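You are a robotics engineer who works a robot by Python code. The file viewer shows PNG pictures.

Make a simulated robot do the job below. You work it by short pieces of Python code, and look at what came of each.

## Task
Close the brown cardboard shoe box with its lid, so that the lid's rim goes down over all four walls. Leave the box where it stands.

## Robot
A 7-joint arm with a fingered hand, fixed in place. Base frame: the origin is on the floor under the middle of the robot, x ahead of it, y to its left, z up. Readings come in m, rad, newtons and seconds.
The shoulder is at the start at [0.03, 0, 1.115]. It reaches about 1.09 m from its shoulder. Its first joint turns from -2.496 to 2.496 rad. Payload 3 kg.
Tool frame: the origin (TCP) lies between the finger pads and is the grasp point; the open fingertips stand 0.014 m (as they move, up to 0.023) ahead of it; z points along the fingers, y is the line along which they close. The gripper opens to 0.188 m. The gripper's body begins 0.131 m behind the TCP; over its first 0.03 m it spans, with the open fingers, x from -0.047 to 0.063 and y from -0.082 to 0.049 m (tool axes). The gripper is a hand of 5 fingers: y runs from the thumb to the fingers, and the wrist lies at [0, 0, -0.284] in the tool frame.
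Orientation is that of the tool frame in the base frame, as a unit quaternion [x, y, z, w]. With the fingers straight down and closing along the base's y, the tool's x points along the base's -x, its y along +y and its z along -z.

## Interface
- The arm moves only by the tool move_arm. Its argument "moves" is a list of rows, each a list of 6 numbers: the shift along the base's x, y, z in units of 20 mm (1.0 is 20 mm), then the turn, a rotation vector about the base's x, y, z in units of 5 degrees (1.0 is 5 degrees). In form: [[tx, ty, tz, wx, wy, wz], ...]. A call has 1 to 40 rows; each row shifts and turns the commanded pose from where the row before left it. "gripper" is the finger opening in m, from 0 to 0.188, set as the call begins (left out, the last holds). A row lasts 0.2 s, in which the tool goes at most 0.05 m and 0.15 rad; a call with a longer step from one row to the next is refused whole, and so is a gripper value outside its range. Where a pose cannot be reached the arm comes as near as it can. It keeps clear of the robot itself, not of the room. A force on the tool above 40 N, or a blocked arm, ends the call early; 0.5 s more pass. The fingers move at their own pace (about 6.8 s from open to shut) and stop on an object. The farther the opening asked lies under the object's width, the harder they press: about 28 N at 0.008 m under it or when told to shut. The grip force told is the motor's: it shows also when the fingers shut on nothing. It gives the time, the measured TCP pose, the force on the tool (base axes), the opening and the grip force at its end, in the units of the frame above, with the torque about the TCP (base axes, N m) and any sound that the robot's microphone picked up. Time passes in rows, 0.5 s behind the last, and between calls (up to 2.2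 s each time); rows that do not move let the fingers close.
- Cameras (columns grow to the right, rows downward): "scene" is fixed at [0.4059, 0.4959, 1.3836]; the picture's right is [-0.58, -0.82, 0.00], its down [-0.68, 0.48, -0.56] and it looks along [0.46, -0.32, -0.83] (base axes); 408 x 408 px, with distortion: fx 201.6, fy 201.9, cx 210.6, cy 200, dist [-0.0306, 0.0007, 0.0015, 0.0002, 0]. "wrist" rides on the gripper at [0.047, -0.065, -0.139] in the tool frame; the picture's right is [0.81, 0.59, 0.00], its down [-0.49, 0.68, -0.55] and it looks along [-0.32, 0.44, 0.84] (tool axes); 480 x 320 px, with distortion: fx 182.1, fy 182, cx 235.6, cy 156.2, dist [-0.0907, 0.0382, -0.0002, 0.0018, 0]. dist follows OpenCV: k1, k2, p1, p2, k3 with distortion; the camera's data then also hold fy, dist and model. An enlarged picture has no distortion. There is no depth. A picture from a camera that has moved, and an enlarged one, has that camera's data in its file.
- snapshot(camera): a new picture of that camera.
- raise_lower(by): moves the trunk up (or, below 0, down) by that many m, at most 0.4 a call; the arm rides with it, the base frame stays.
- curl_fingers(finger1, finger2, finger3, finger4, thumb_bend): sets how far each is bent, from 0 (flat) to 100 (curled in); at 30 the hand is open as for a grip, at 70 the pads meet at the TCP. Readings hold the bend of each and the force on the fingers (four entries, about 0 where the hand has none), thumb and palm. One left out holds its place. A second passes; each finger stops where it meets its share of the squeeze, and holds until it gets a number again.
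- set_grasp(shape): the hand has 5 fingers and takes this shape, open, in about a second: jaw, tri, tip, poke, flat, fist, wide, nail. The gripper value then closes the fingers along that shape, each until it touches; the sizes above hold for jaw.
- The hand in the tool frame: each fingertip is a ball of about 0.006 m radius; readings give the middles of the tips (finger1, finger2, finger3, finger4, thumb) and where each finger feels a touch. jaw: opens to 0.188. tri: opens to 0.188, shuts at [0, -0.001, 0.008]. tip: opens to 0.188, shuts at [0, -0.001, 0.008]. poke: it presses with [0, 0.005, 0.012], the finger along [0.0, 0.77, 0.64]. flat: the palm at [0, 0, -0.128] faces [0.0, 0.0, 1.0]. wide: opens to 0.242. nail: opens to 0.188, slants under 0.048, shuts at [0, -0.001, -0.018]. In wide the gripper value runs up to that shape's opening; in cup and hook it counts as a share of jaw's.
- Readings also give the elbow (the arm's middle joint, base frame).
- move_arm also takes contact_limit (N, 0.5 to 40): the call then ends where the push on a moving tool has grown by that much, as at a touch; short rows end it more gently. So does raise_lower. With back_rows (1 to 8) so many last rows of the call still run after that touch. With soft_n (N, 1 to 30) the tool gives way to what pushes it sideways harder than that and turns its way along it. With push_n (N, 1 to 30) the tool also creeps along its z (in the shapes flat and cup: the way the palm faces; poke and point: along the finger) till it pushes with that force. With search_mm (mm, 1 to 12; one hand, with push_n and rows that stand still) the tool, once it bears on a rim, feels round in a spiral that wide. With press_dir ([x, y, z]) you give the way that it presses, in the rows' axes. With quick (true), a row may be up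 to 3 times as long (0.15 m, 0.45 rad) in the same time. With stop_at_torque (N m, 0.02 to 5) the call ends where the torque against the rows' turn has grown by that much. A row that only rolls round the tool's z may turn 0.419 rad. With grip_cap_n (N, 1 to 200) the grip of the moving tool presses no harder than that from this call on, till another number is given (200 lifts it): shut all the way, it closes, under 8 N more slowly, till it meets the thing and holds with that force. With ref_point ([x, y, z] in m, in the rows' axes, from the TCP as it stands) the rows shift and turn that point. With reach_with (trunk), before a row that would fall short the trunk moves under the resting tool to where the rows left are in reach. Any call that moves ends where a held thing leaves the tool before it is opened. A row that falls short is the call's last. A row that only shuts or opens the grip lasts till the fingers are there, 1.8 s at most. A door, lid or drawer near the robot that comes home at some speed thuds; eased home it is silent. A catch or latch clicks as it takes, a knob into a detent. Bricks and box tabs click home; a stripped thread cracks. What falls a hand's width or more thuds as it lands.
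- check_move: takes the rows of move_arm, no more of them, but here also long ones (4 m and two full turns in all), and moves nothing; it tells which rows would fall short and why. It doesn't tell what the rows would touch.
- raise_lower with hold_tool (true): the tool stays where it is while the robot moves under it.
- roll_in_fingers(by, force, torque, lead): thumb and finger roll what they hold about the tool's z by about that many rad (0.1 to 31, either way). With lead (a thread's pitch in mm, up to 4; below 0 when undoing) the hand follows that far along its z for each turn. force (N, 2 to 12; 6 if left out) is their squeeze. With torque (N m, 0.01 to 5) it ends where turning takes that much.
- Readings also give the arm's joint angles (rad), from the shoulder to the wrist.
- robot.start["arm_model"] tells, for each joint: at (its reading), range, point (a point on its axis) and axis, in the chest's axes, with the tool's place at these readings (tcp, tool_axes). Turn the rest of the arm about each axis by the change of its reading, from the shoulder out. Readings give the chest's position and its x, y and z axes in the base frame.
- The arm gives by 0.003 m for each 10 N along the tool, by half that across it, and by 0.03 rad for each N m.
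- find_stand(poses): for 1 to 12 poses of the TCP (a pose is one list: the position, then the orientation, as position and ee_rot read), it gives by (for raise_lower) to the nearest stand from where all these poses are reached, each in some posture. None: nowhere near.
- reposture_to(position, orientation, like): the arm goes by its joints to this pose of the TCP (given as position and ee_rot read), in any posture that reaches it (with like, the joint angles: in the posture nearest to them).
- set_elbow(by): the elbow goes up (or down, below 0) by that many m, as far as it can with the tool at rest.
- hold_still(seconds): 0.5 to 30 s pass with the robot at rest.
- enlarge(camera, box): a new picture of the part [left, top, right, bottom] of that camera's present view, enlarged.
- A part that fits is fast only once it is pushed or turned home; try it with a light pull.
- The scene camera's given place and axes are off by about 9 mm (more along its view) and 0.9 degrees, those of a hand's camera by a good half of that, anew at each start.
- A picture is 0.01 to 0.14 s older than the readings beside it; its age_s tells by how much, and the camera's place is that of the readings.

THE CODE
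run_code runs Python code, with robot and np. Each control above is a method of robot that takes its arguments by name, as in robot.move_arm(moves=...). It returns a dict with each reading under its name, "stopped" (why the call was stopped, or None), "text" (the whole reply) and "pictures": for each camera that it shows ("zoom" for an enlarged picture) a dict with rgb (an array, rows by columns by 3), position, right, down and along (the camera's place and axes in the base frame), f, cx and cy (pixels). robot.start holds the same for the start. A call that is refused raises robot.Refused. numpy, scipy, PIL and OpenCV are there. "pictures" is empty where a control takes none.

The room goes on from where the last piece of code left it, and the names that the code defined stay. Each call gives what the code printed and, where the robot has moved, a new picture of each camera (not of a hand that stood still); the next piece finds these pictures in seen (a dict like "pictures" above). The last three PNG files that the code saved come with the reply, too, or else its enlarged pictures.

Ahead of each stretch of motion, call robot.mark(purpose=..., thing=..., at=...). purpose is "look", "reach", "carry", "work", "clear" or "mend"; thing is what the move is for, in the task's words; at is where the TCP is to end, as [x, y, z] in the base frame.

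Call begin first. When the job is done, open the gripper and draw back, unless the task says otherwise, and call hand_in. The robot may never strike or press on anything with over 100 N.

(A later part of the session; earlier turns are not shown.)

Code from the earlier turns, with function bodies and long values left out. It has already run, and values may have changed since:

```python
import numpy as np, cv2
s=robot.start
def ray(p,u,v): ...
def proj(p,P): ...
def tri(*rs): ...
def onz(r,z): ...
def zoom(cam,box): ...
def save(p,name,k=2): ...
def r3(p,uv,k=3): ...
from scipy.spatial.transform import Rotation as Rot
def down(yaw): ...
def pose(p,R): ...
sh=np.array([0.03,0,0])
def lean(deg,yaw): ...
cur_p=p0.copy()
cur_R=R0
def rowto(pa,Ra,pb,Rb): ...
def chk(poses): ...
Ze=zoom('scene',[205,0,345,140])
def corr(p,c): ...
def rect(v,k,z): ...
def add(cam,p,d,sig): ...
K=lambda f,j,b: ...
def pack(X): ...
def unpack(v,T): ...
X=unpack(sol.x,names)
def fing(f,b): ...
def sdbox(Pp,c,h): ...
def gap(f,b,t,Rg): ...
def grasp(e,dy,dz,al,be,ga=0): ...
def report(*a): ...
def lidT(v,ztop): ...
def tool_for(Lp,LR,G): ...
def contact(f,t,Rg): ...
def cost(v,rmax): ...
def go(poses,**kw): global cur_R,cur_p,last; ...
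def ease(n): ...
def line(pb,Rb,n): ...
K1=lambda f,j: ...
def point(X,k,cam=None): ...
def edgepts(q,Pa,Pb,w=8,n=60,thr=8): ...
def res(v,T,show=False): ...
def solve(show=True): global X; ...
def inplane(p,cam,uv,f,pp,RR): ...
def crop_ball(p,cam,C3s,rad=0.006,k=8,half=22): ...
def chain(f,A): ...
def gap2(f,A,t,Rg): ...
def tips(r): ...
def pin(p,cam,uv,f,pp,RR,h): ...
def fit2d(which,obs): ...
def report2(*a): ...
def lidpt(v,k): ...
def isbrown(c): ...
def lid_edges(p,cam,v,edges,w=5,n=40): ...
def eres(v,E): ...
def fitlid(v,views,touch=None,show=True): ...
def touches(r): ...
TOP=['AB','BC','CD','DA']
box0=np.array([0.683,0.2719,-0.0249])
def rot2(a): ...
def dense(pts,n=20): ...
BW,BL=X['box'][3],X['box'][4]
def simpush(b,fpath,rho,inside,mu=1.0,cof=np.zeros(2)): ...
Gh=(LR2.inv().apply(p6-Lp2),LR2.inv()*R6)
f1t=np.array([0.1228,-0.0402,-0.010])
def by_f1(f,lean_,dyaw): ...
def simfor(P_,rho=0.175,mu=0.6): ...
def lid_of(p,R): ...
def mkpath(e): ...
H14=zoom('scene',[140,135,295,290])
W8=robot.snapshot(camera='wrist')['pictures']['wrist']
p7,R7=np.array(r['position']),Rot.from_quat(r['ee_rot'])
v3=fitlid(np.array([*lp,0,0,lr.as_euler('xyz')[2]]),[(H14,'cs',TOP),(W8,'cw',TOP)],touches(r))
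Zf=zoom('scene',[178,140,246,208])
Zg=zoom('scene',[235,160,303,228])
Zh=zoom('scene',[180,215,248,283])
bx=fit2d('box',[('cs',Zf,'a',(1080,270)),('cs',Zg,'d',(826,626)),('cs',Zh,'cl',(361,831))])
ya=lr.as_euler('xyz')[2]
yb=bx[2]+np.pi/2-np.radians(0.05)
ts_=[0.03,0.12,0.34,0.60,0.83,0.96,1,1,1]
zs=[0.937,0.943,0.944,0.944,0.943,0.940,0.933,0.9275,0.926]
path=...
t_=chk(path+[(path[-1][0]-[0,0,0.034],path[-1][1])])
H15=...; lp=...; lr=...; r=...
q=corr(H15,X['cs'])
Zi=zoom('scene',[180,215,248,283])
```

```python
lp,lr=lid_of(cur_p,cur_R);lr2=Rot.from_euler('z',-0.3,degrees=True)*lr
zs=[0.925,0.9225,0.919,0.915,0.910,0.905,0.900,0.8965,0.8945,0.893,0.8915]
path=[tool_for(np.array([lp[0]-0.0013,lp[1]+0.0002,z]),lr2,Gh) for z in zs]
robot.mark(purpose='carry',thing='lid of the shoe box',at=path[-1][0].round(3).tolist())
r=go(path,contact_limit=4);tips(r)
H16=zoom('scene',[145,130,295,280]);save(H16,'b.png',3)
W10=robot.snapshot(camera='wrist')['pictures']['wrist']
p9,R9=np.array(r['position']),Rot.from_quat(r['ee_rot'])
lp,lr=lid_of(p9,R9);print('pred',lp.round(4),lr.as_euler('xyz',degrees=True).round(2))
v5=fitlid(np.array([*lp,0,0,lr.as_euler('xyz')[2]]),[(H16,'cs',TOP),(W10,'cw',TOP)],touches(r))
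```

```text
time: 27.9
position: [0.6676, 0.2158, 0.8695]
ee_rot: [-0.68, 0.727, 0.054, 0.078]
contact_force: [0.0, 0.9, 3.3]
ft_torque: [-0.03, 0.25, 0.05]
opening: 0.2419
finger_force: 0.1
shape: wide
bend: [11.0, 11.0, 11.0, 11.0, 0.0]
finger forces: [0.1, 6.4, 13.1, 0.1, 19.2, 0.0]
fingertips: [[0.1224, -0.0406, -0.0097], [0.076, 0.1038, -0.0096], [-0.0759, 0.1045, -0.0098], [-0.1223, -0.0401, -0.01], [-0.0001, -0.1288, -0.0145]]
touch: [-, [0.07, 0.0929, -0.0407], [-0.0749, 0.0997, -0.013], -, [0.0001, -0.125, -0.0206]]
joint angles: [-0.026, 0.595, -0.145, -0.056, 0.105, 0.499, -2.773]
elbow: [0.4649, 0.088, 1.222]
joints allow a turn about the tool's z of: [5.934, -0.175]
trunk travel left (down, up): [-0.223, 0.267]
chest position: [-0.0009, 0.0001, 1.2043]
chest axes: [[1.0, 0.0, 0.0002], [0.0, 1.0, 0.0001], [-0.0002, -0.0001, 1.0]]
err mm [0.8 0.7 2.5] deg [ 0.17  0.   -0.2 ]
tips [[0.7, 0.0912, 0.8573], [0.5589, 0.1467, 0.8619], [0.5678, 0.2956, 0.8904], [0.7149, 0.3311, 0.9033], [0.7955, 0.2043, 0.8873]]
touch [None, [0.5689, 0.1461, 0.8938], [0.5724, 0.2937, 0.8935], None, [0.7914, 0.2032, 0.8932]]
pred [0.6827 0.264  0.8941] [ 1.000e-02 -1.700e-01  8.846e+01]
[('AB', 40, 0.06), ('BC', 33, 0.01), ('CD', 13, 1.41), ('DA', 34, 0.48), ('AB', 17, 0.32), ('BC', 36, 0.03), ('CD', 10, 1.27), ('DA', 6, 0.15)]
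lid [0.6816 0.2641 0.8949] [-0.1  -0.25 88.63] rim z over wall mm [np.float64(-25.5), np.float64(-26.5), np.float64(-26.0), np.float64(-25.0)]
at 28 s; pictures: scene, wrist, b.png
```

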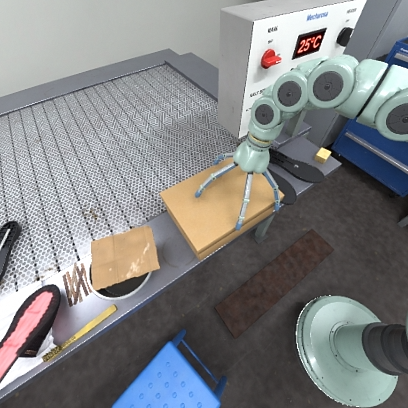

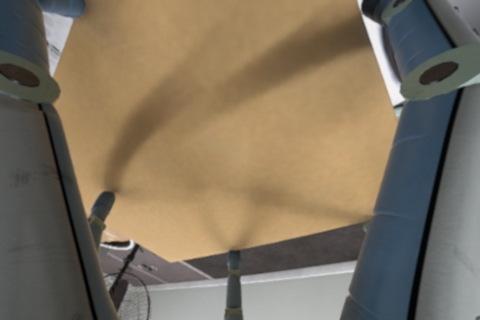

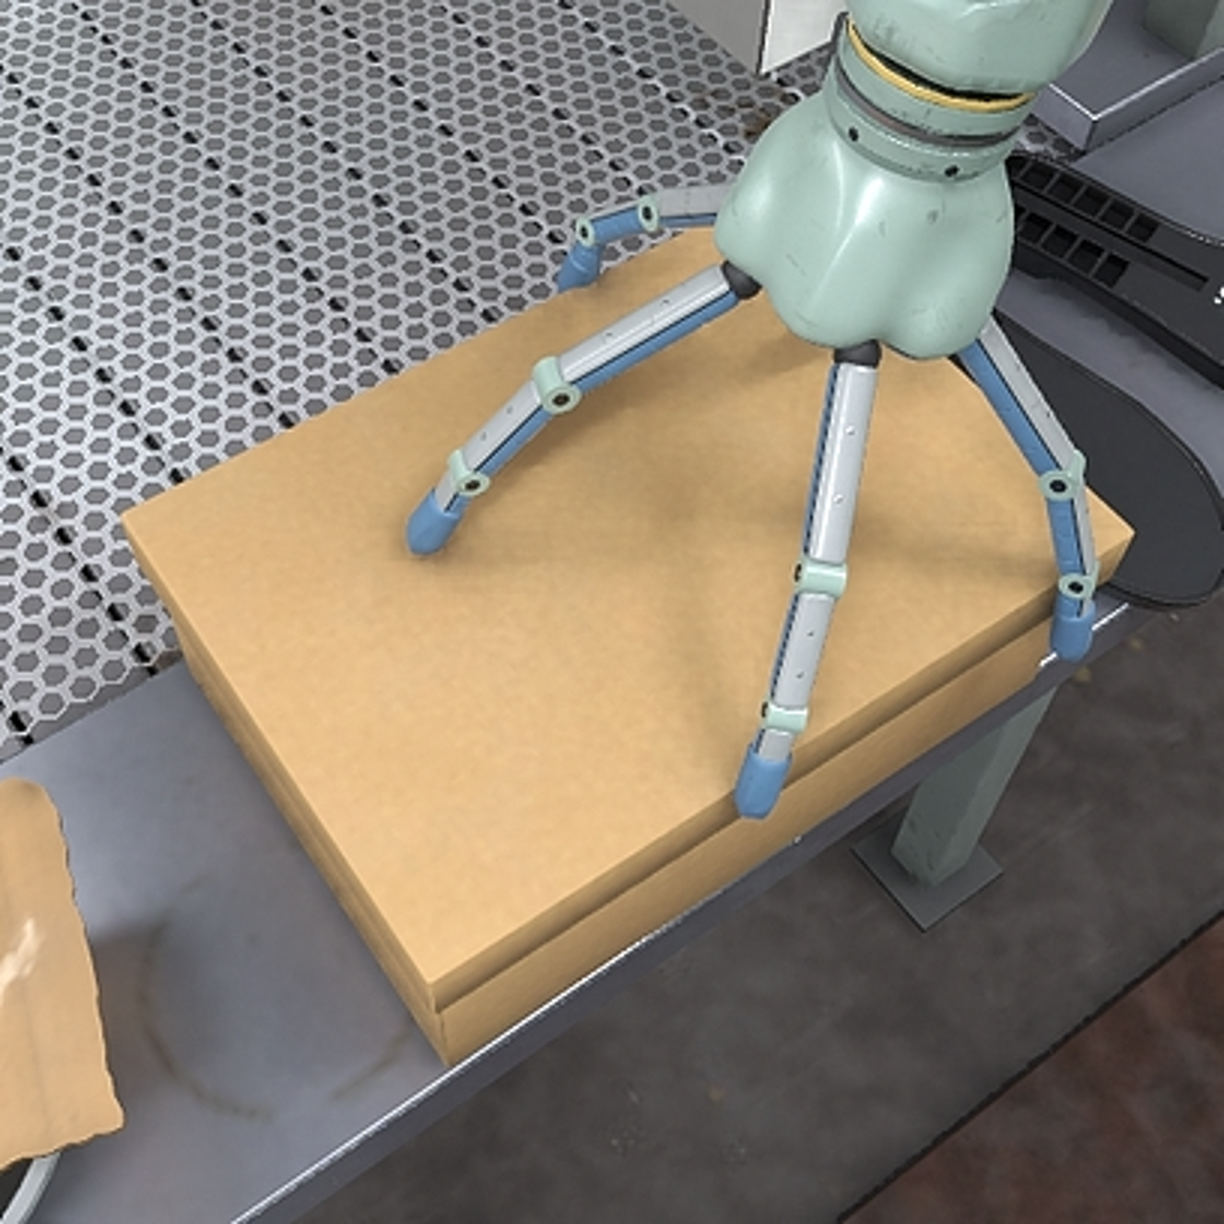

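```python
endp=np.array([0.535,0.19,1.02])
robot.mark(purpose='clear',thing='lid of the shoe box',at=endp.tolist())
r=robot.curl_fingers(finger1=0,finger2=0,finger3=0,finger4=0,thumb_bend=0);print(r['text']);tips(r)
H17=zoom('scene',[145,130,295,280]);save(H17,'b.png',3)
```

```text
time: 29.2
position: [0.6673, 0.2145, 0.8664]
ee_rot: [-0.68, 0.728, 0.052, 0.078]
contact_force: [-0.1, 0.1, 1.3]
mean force: [-0.4, -0.12, 1.94]
ft_torque: [-0.05, 0.0, -0.04]
opening: 0.1473
finger_force: 0.1
shape: fingers
bend: [6.0, 7.0, 7.0, 7.0, 3.0]
finger forces: [0.0, 0.6, 0.0, 0.0, 0.0, 0.0]
fingertips: [[0.1293, -0.0425, -0.0115], [0.0793, 0.1088, -0.0121], [-0.0784, 0.1086, -0.0114], [-0.1282, -0.0401, -0.0127], [0.0, -0.1398, -0.0174]]
touch: [-, [0.0708, 0.0924, -0.043], -, -, -]
joint angles: [-0.019, 0.59, -0.15, -0.045, 0.105, 0.49, -2.77]
elbow: [0.4617, 0.0867, 1.2226]
trunk travel left (down, up): [-0.228, 0.262]
chest position: [-0.0008, 0.0002, 1.2042]
chest axes: [[1.0, 0.0, 0.0001], [0.0, 1.0, 0.0], [-0.0001, 0.0, 1.0]]
tips [[0.7009, 0.0826, 0.8552], [0.5532, 0.1422, 0.8604], [0.5636, 0.297, 0.8887], [0.715, 0.3351, 0.9037], [0.8059, 0.2014, 0.8877]]
touch [None, [0.5688, 0.1438, 0.8928], None, None, None]
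at 29 s; pictures: scene, wrist, b.png
```

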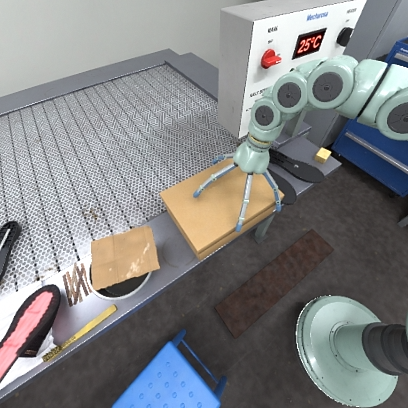

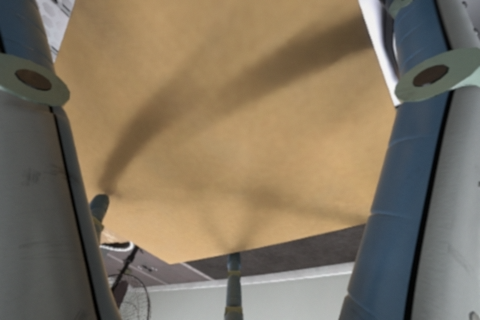

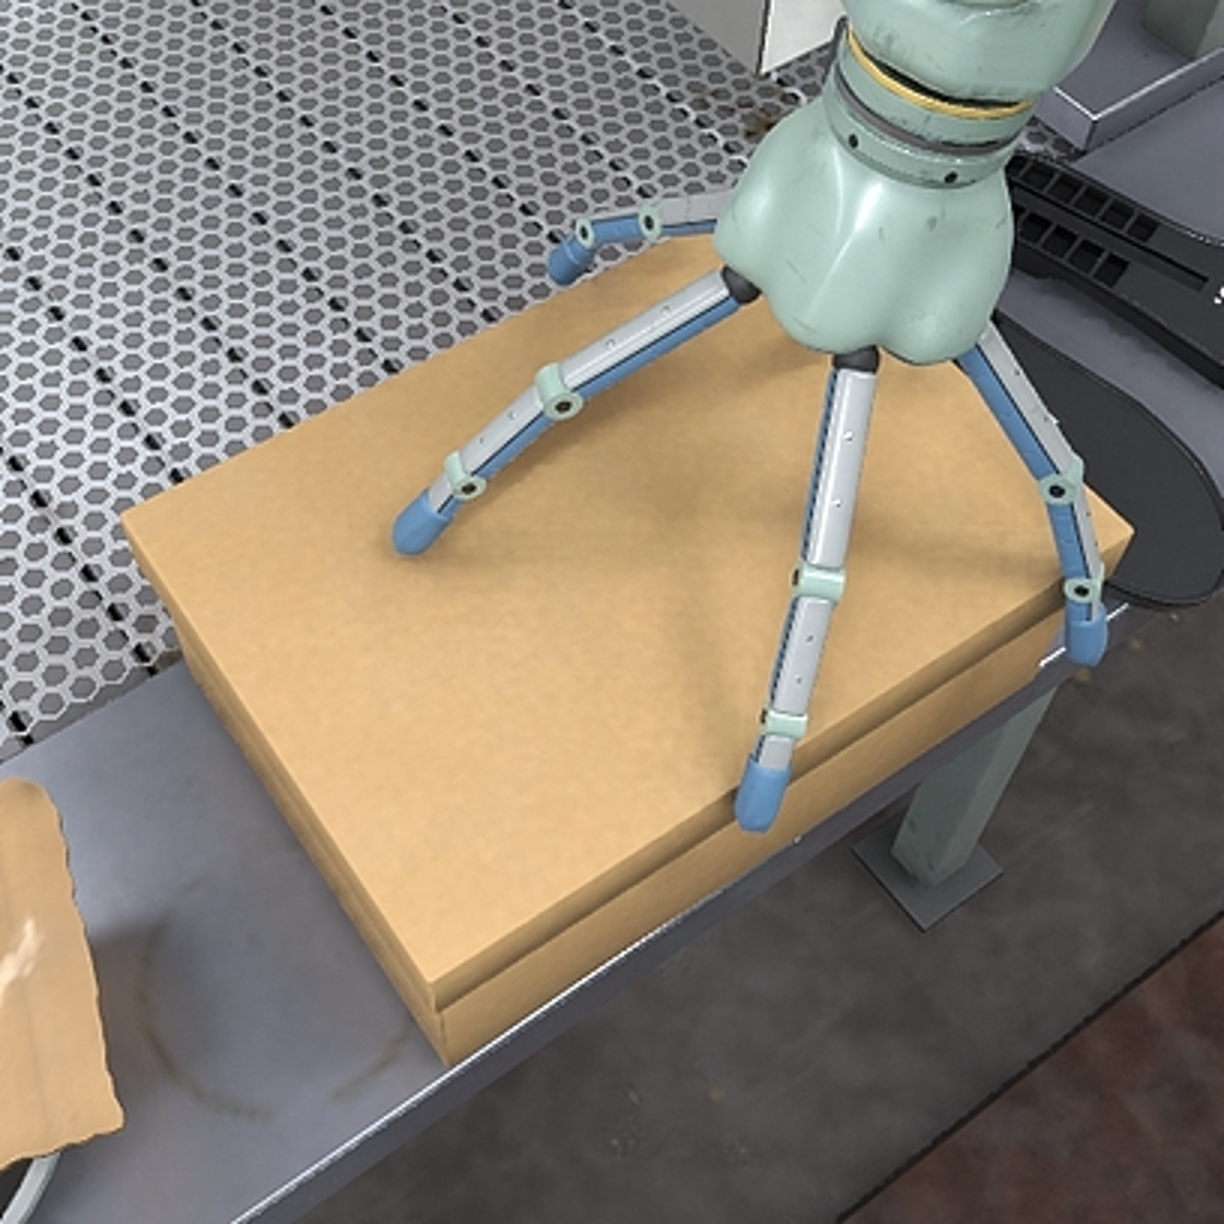

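```python
offs=[(-0.0005,0,0.006),(-0.001,0,0.022),(-0.001,0,0.044),(-0.004,0,0.068),(-0.016,-0.002,0.092),(-0.04,-0.007,0.113),(-0.07,-0.013,0.130),(-0.10,-0.019,0.143),(-0.122,-0.023,0.150),(-0.132,-0.025,0.153)]
path=[(cur_p+o_,cur_R) for o_ in offs]
t_=chk(path);print(t_)
if 'every row' in t_:
    r=go(path);tips(r)
    H18=zoom('scene',[145,130,295,280]);save(H18,'b.png',3)
    W11=robot.snapshot(camera='wrist')['pictures']['wrist'];save(W11,'a.png',2)
```

```text
every row is in reach
fingertips at the last pose, as now bent (base frame): [[0.57, 0.059, 1.009], [0.422, 0.118, 1.014], [0.432, 0.272, 1.043], [0.584, 0.311, 1.057], [0.675, 0.178, 1.041]]
time: 31.8
position: [0.5353, 0.1896, 1.0214]
ee_rot: [-0.68, 0.727, 0.053, 0.078]
contact_force: [-0.4, -0.2, 0.6]
ft_torque: [-0.05, 0.04, 0.01]
opening: 0.1518
finger_force: 0.1
shape: fingers
bend: [0.0, 4.0, 4.0, 0.0, 0.0]
finger forces: [0.0, 0.0, 0.1, 0.0, 0.1, 0.0]
fingertips: [[0.1361, -0.0432, -0.0182], [0.0812, 0.1111, -0.0142], [-0.0809, 0.1107, -0.014], [-0.136, -0.0441, -0.018], [0.0, -0.1398, -0.0174]]
joint angles: [-0.122, 0.262, -0.119, 0.33, 0.407, 0.321, -2.998]
elbow: [0.362, 0.0934, 1.4621]
joints allow a turn about the tool's z of: [5.934, 0.0]
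trunk travel left (down, up): [-0.228, 0.262]
chest position: [-0.0008, 0.0004, 1.2042]
chest axes: [[1.0, 0.0001, 0.0001], [-0.0001, 1.0, -0.0002], [-0.0001, 0.0002, 1.0]]
err mm [ 0.5 -0.5  1.4] deg [ 0.09 -0.08 -0.21]
tips [[0.5691, 0.0498, 1.0153], [0.4188, 0.1151, 1.0171], [0.4294, 0.2741, 1.0469], [0.5871, 0.3166, 1.0656], [0.674, 0.1767, 1.0425]]
at 32 s; pictures: scene, wrist, b.png, a.png
```

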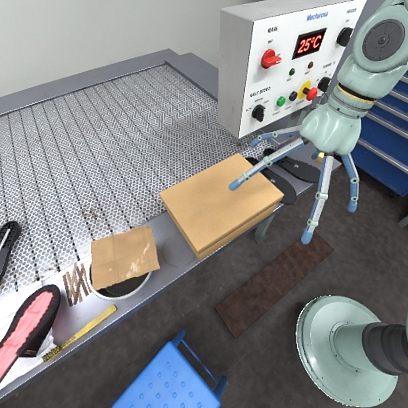

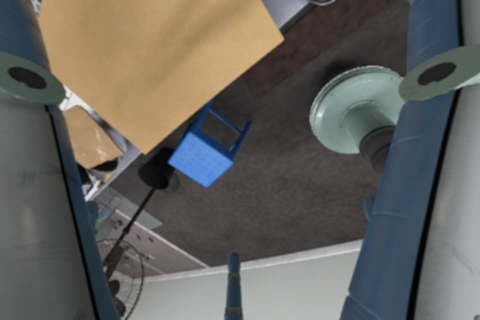

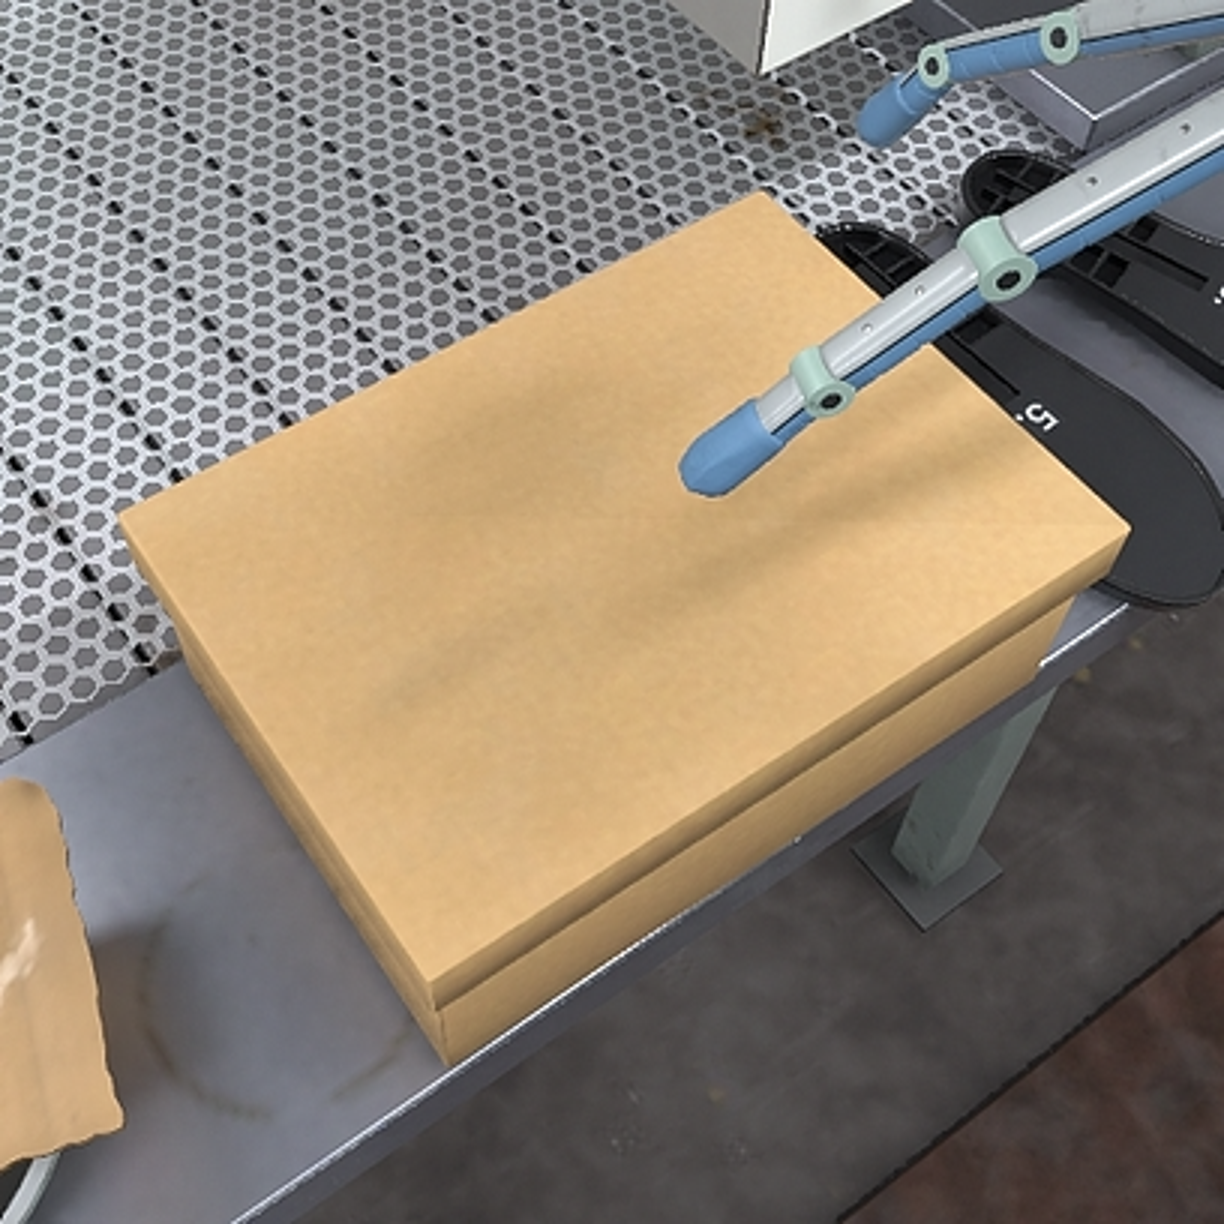

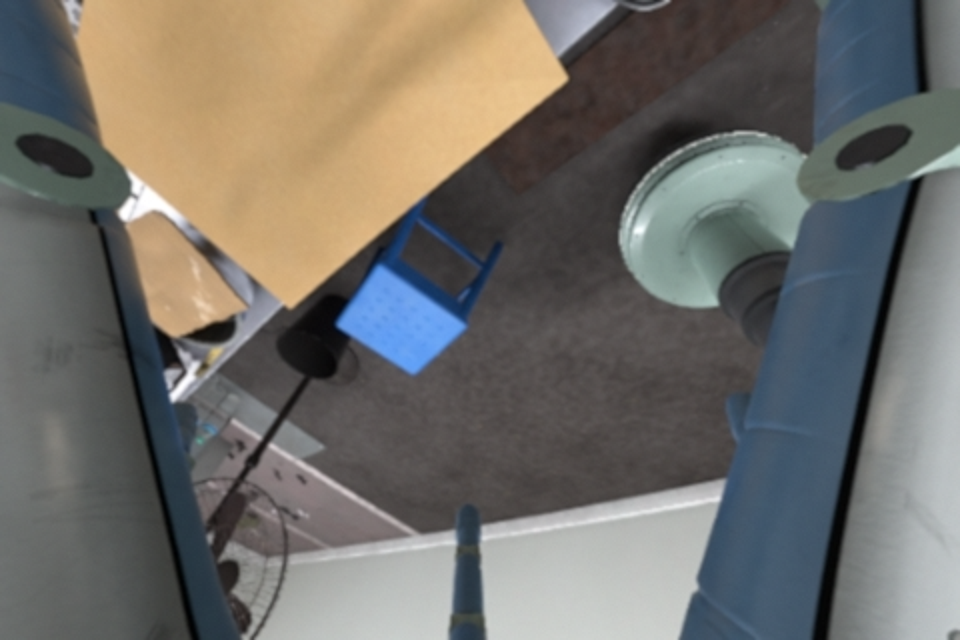

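```python
v6=fitlid(v5,[(H18,'cs',TOP),(W11,'cw',TOP)])
bf=fit2d('box',[('cs',H18,'cl',(451,1068)),('cs',H18,'dl',(1034,675)),('cs',H18,'bl',(190,673))]);print('box off mm',((bf-box0)[:2]*1000).round(1),'deg',np.degrees(bf[2]-box0[2]).round(2))
Ze2=zoom('scene',[205,0,345,140]);Sn=robot.snapshot(camera='scene')['pictures']['scene']
save(np.hstack([Ze['rgb'],Ze2['rgb']]),'a.png',2);save(np.hstack([s['pictures']['scene']['rgb'],Sn['rgb']]),'b.png',2)
```

```text
[('AB', 40, 0.01), ('BC', 40, 0.23), ('CD', 34, 0.05), ('DA', 40, 0.02), ('AB', 36, 0.3), ('BC', 40, 0.47), ('CD', 7, 2.0), ('DA', 7, 2.01)]
lid [0.6825 0.2648 0.8964] [-3.700e-01 -3.000e-02  8.888e+01] rim z over wall mm [np.float64(-25.2), np.float64(-25.3), np.float64(-23.3), np.float64(-23.2)]
box [ 0.6833  0.2629 -0.0143] [ 0.4 -0.1 -0.6  0.4  0.2 -0.1]
box off mm [ 0.3 -9. ] deg 0.61
at 32 s; pictures: a.png, b.png
```

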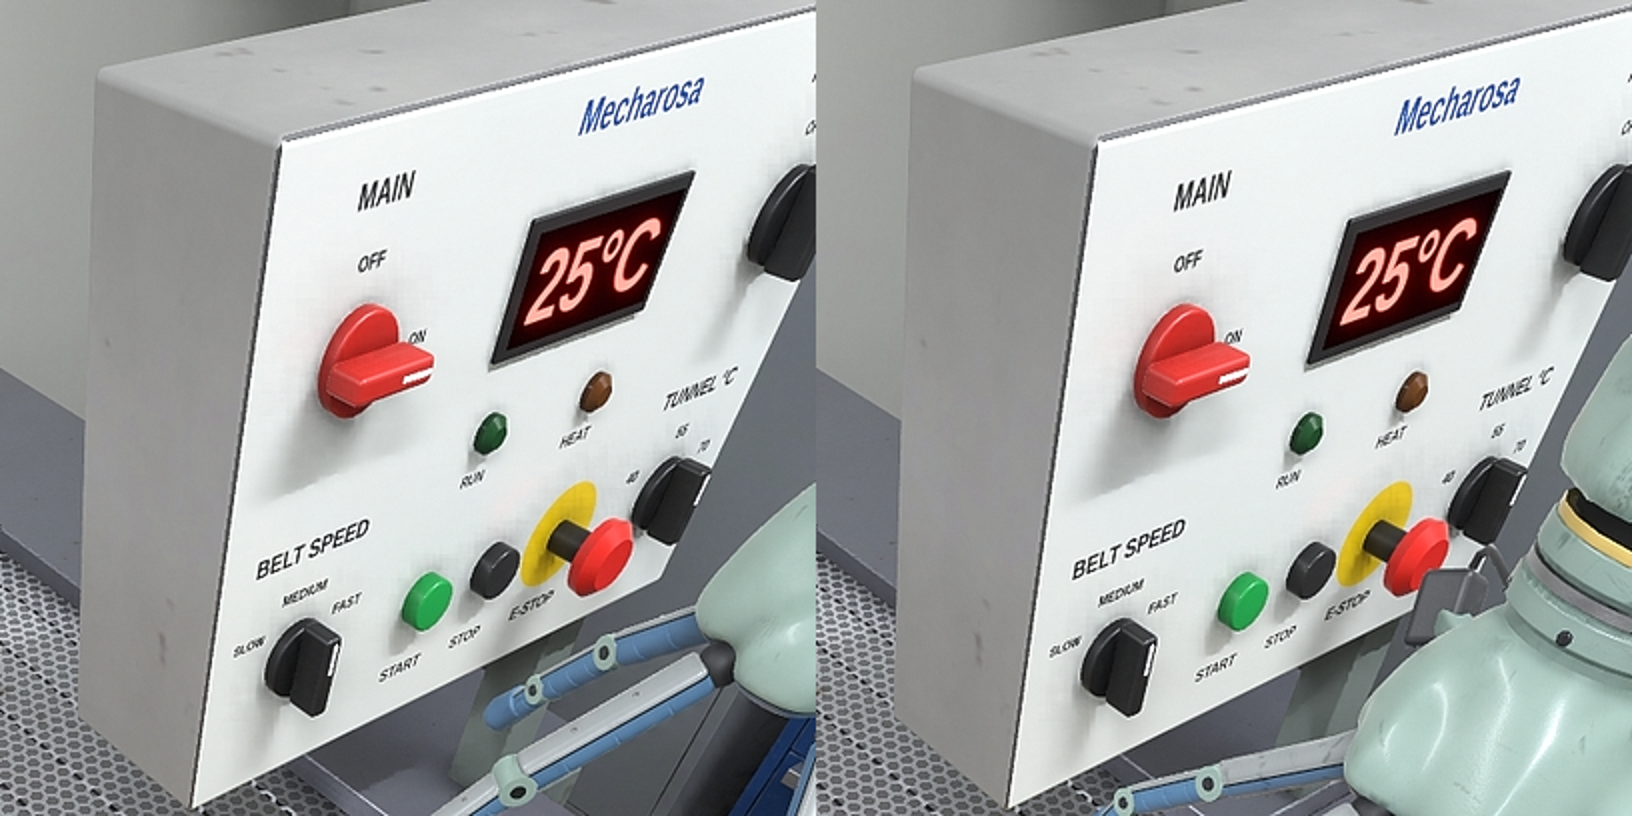

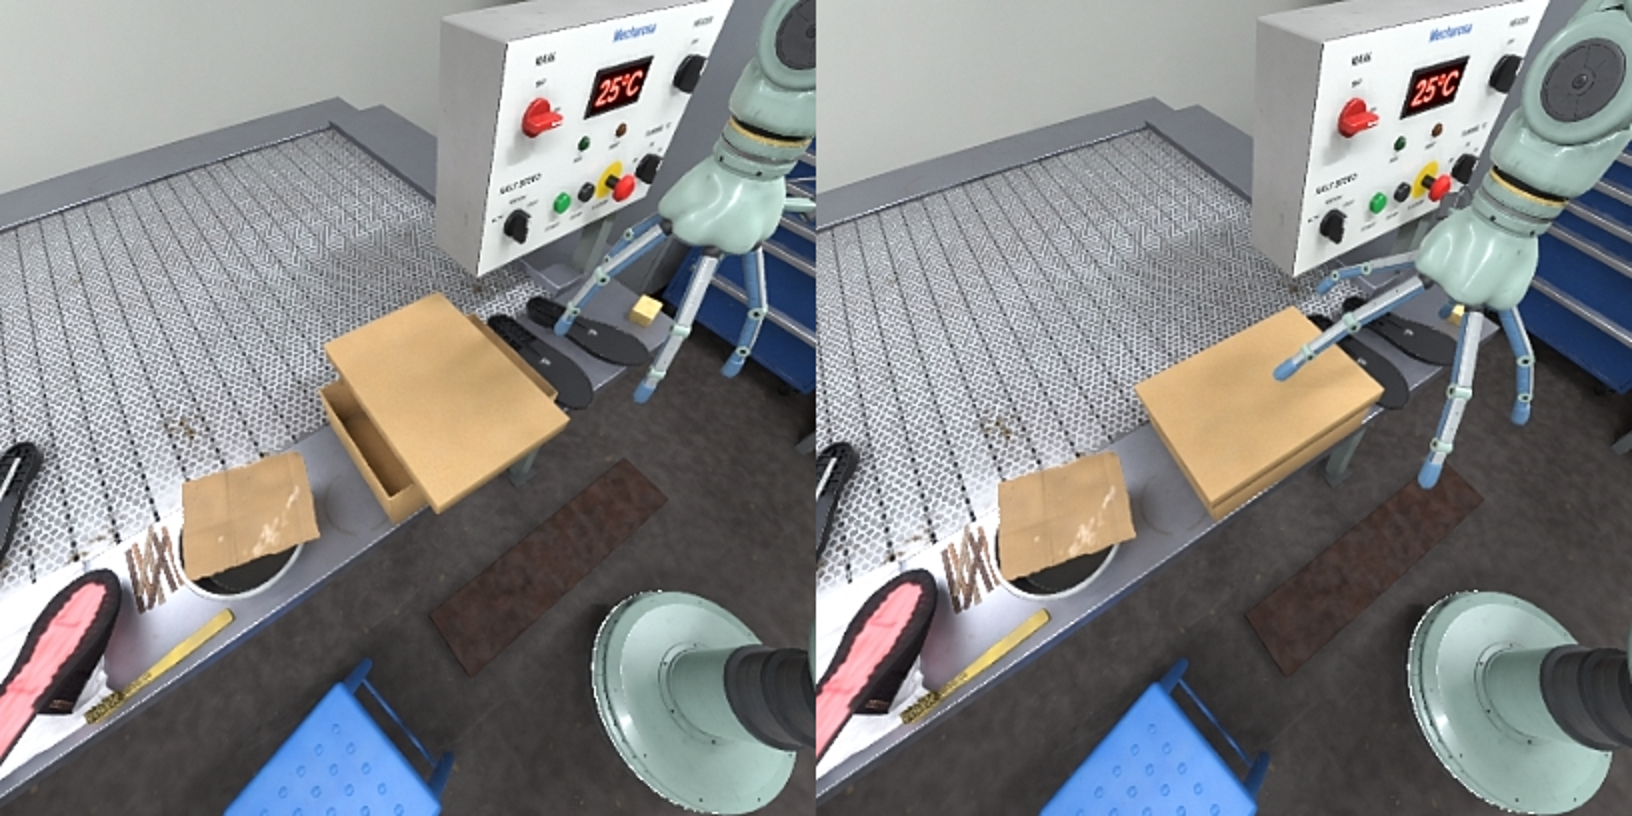

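Request:
hand_in()

```text
Handed in.
```

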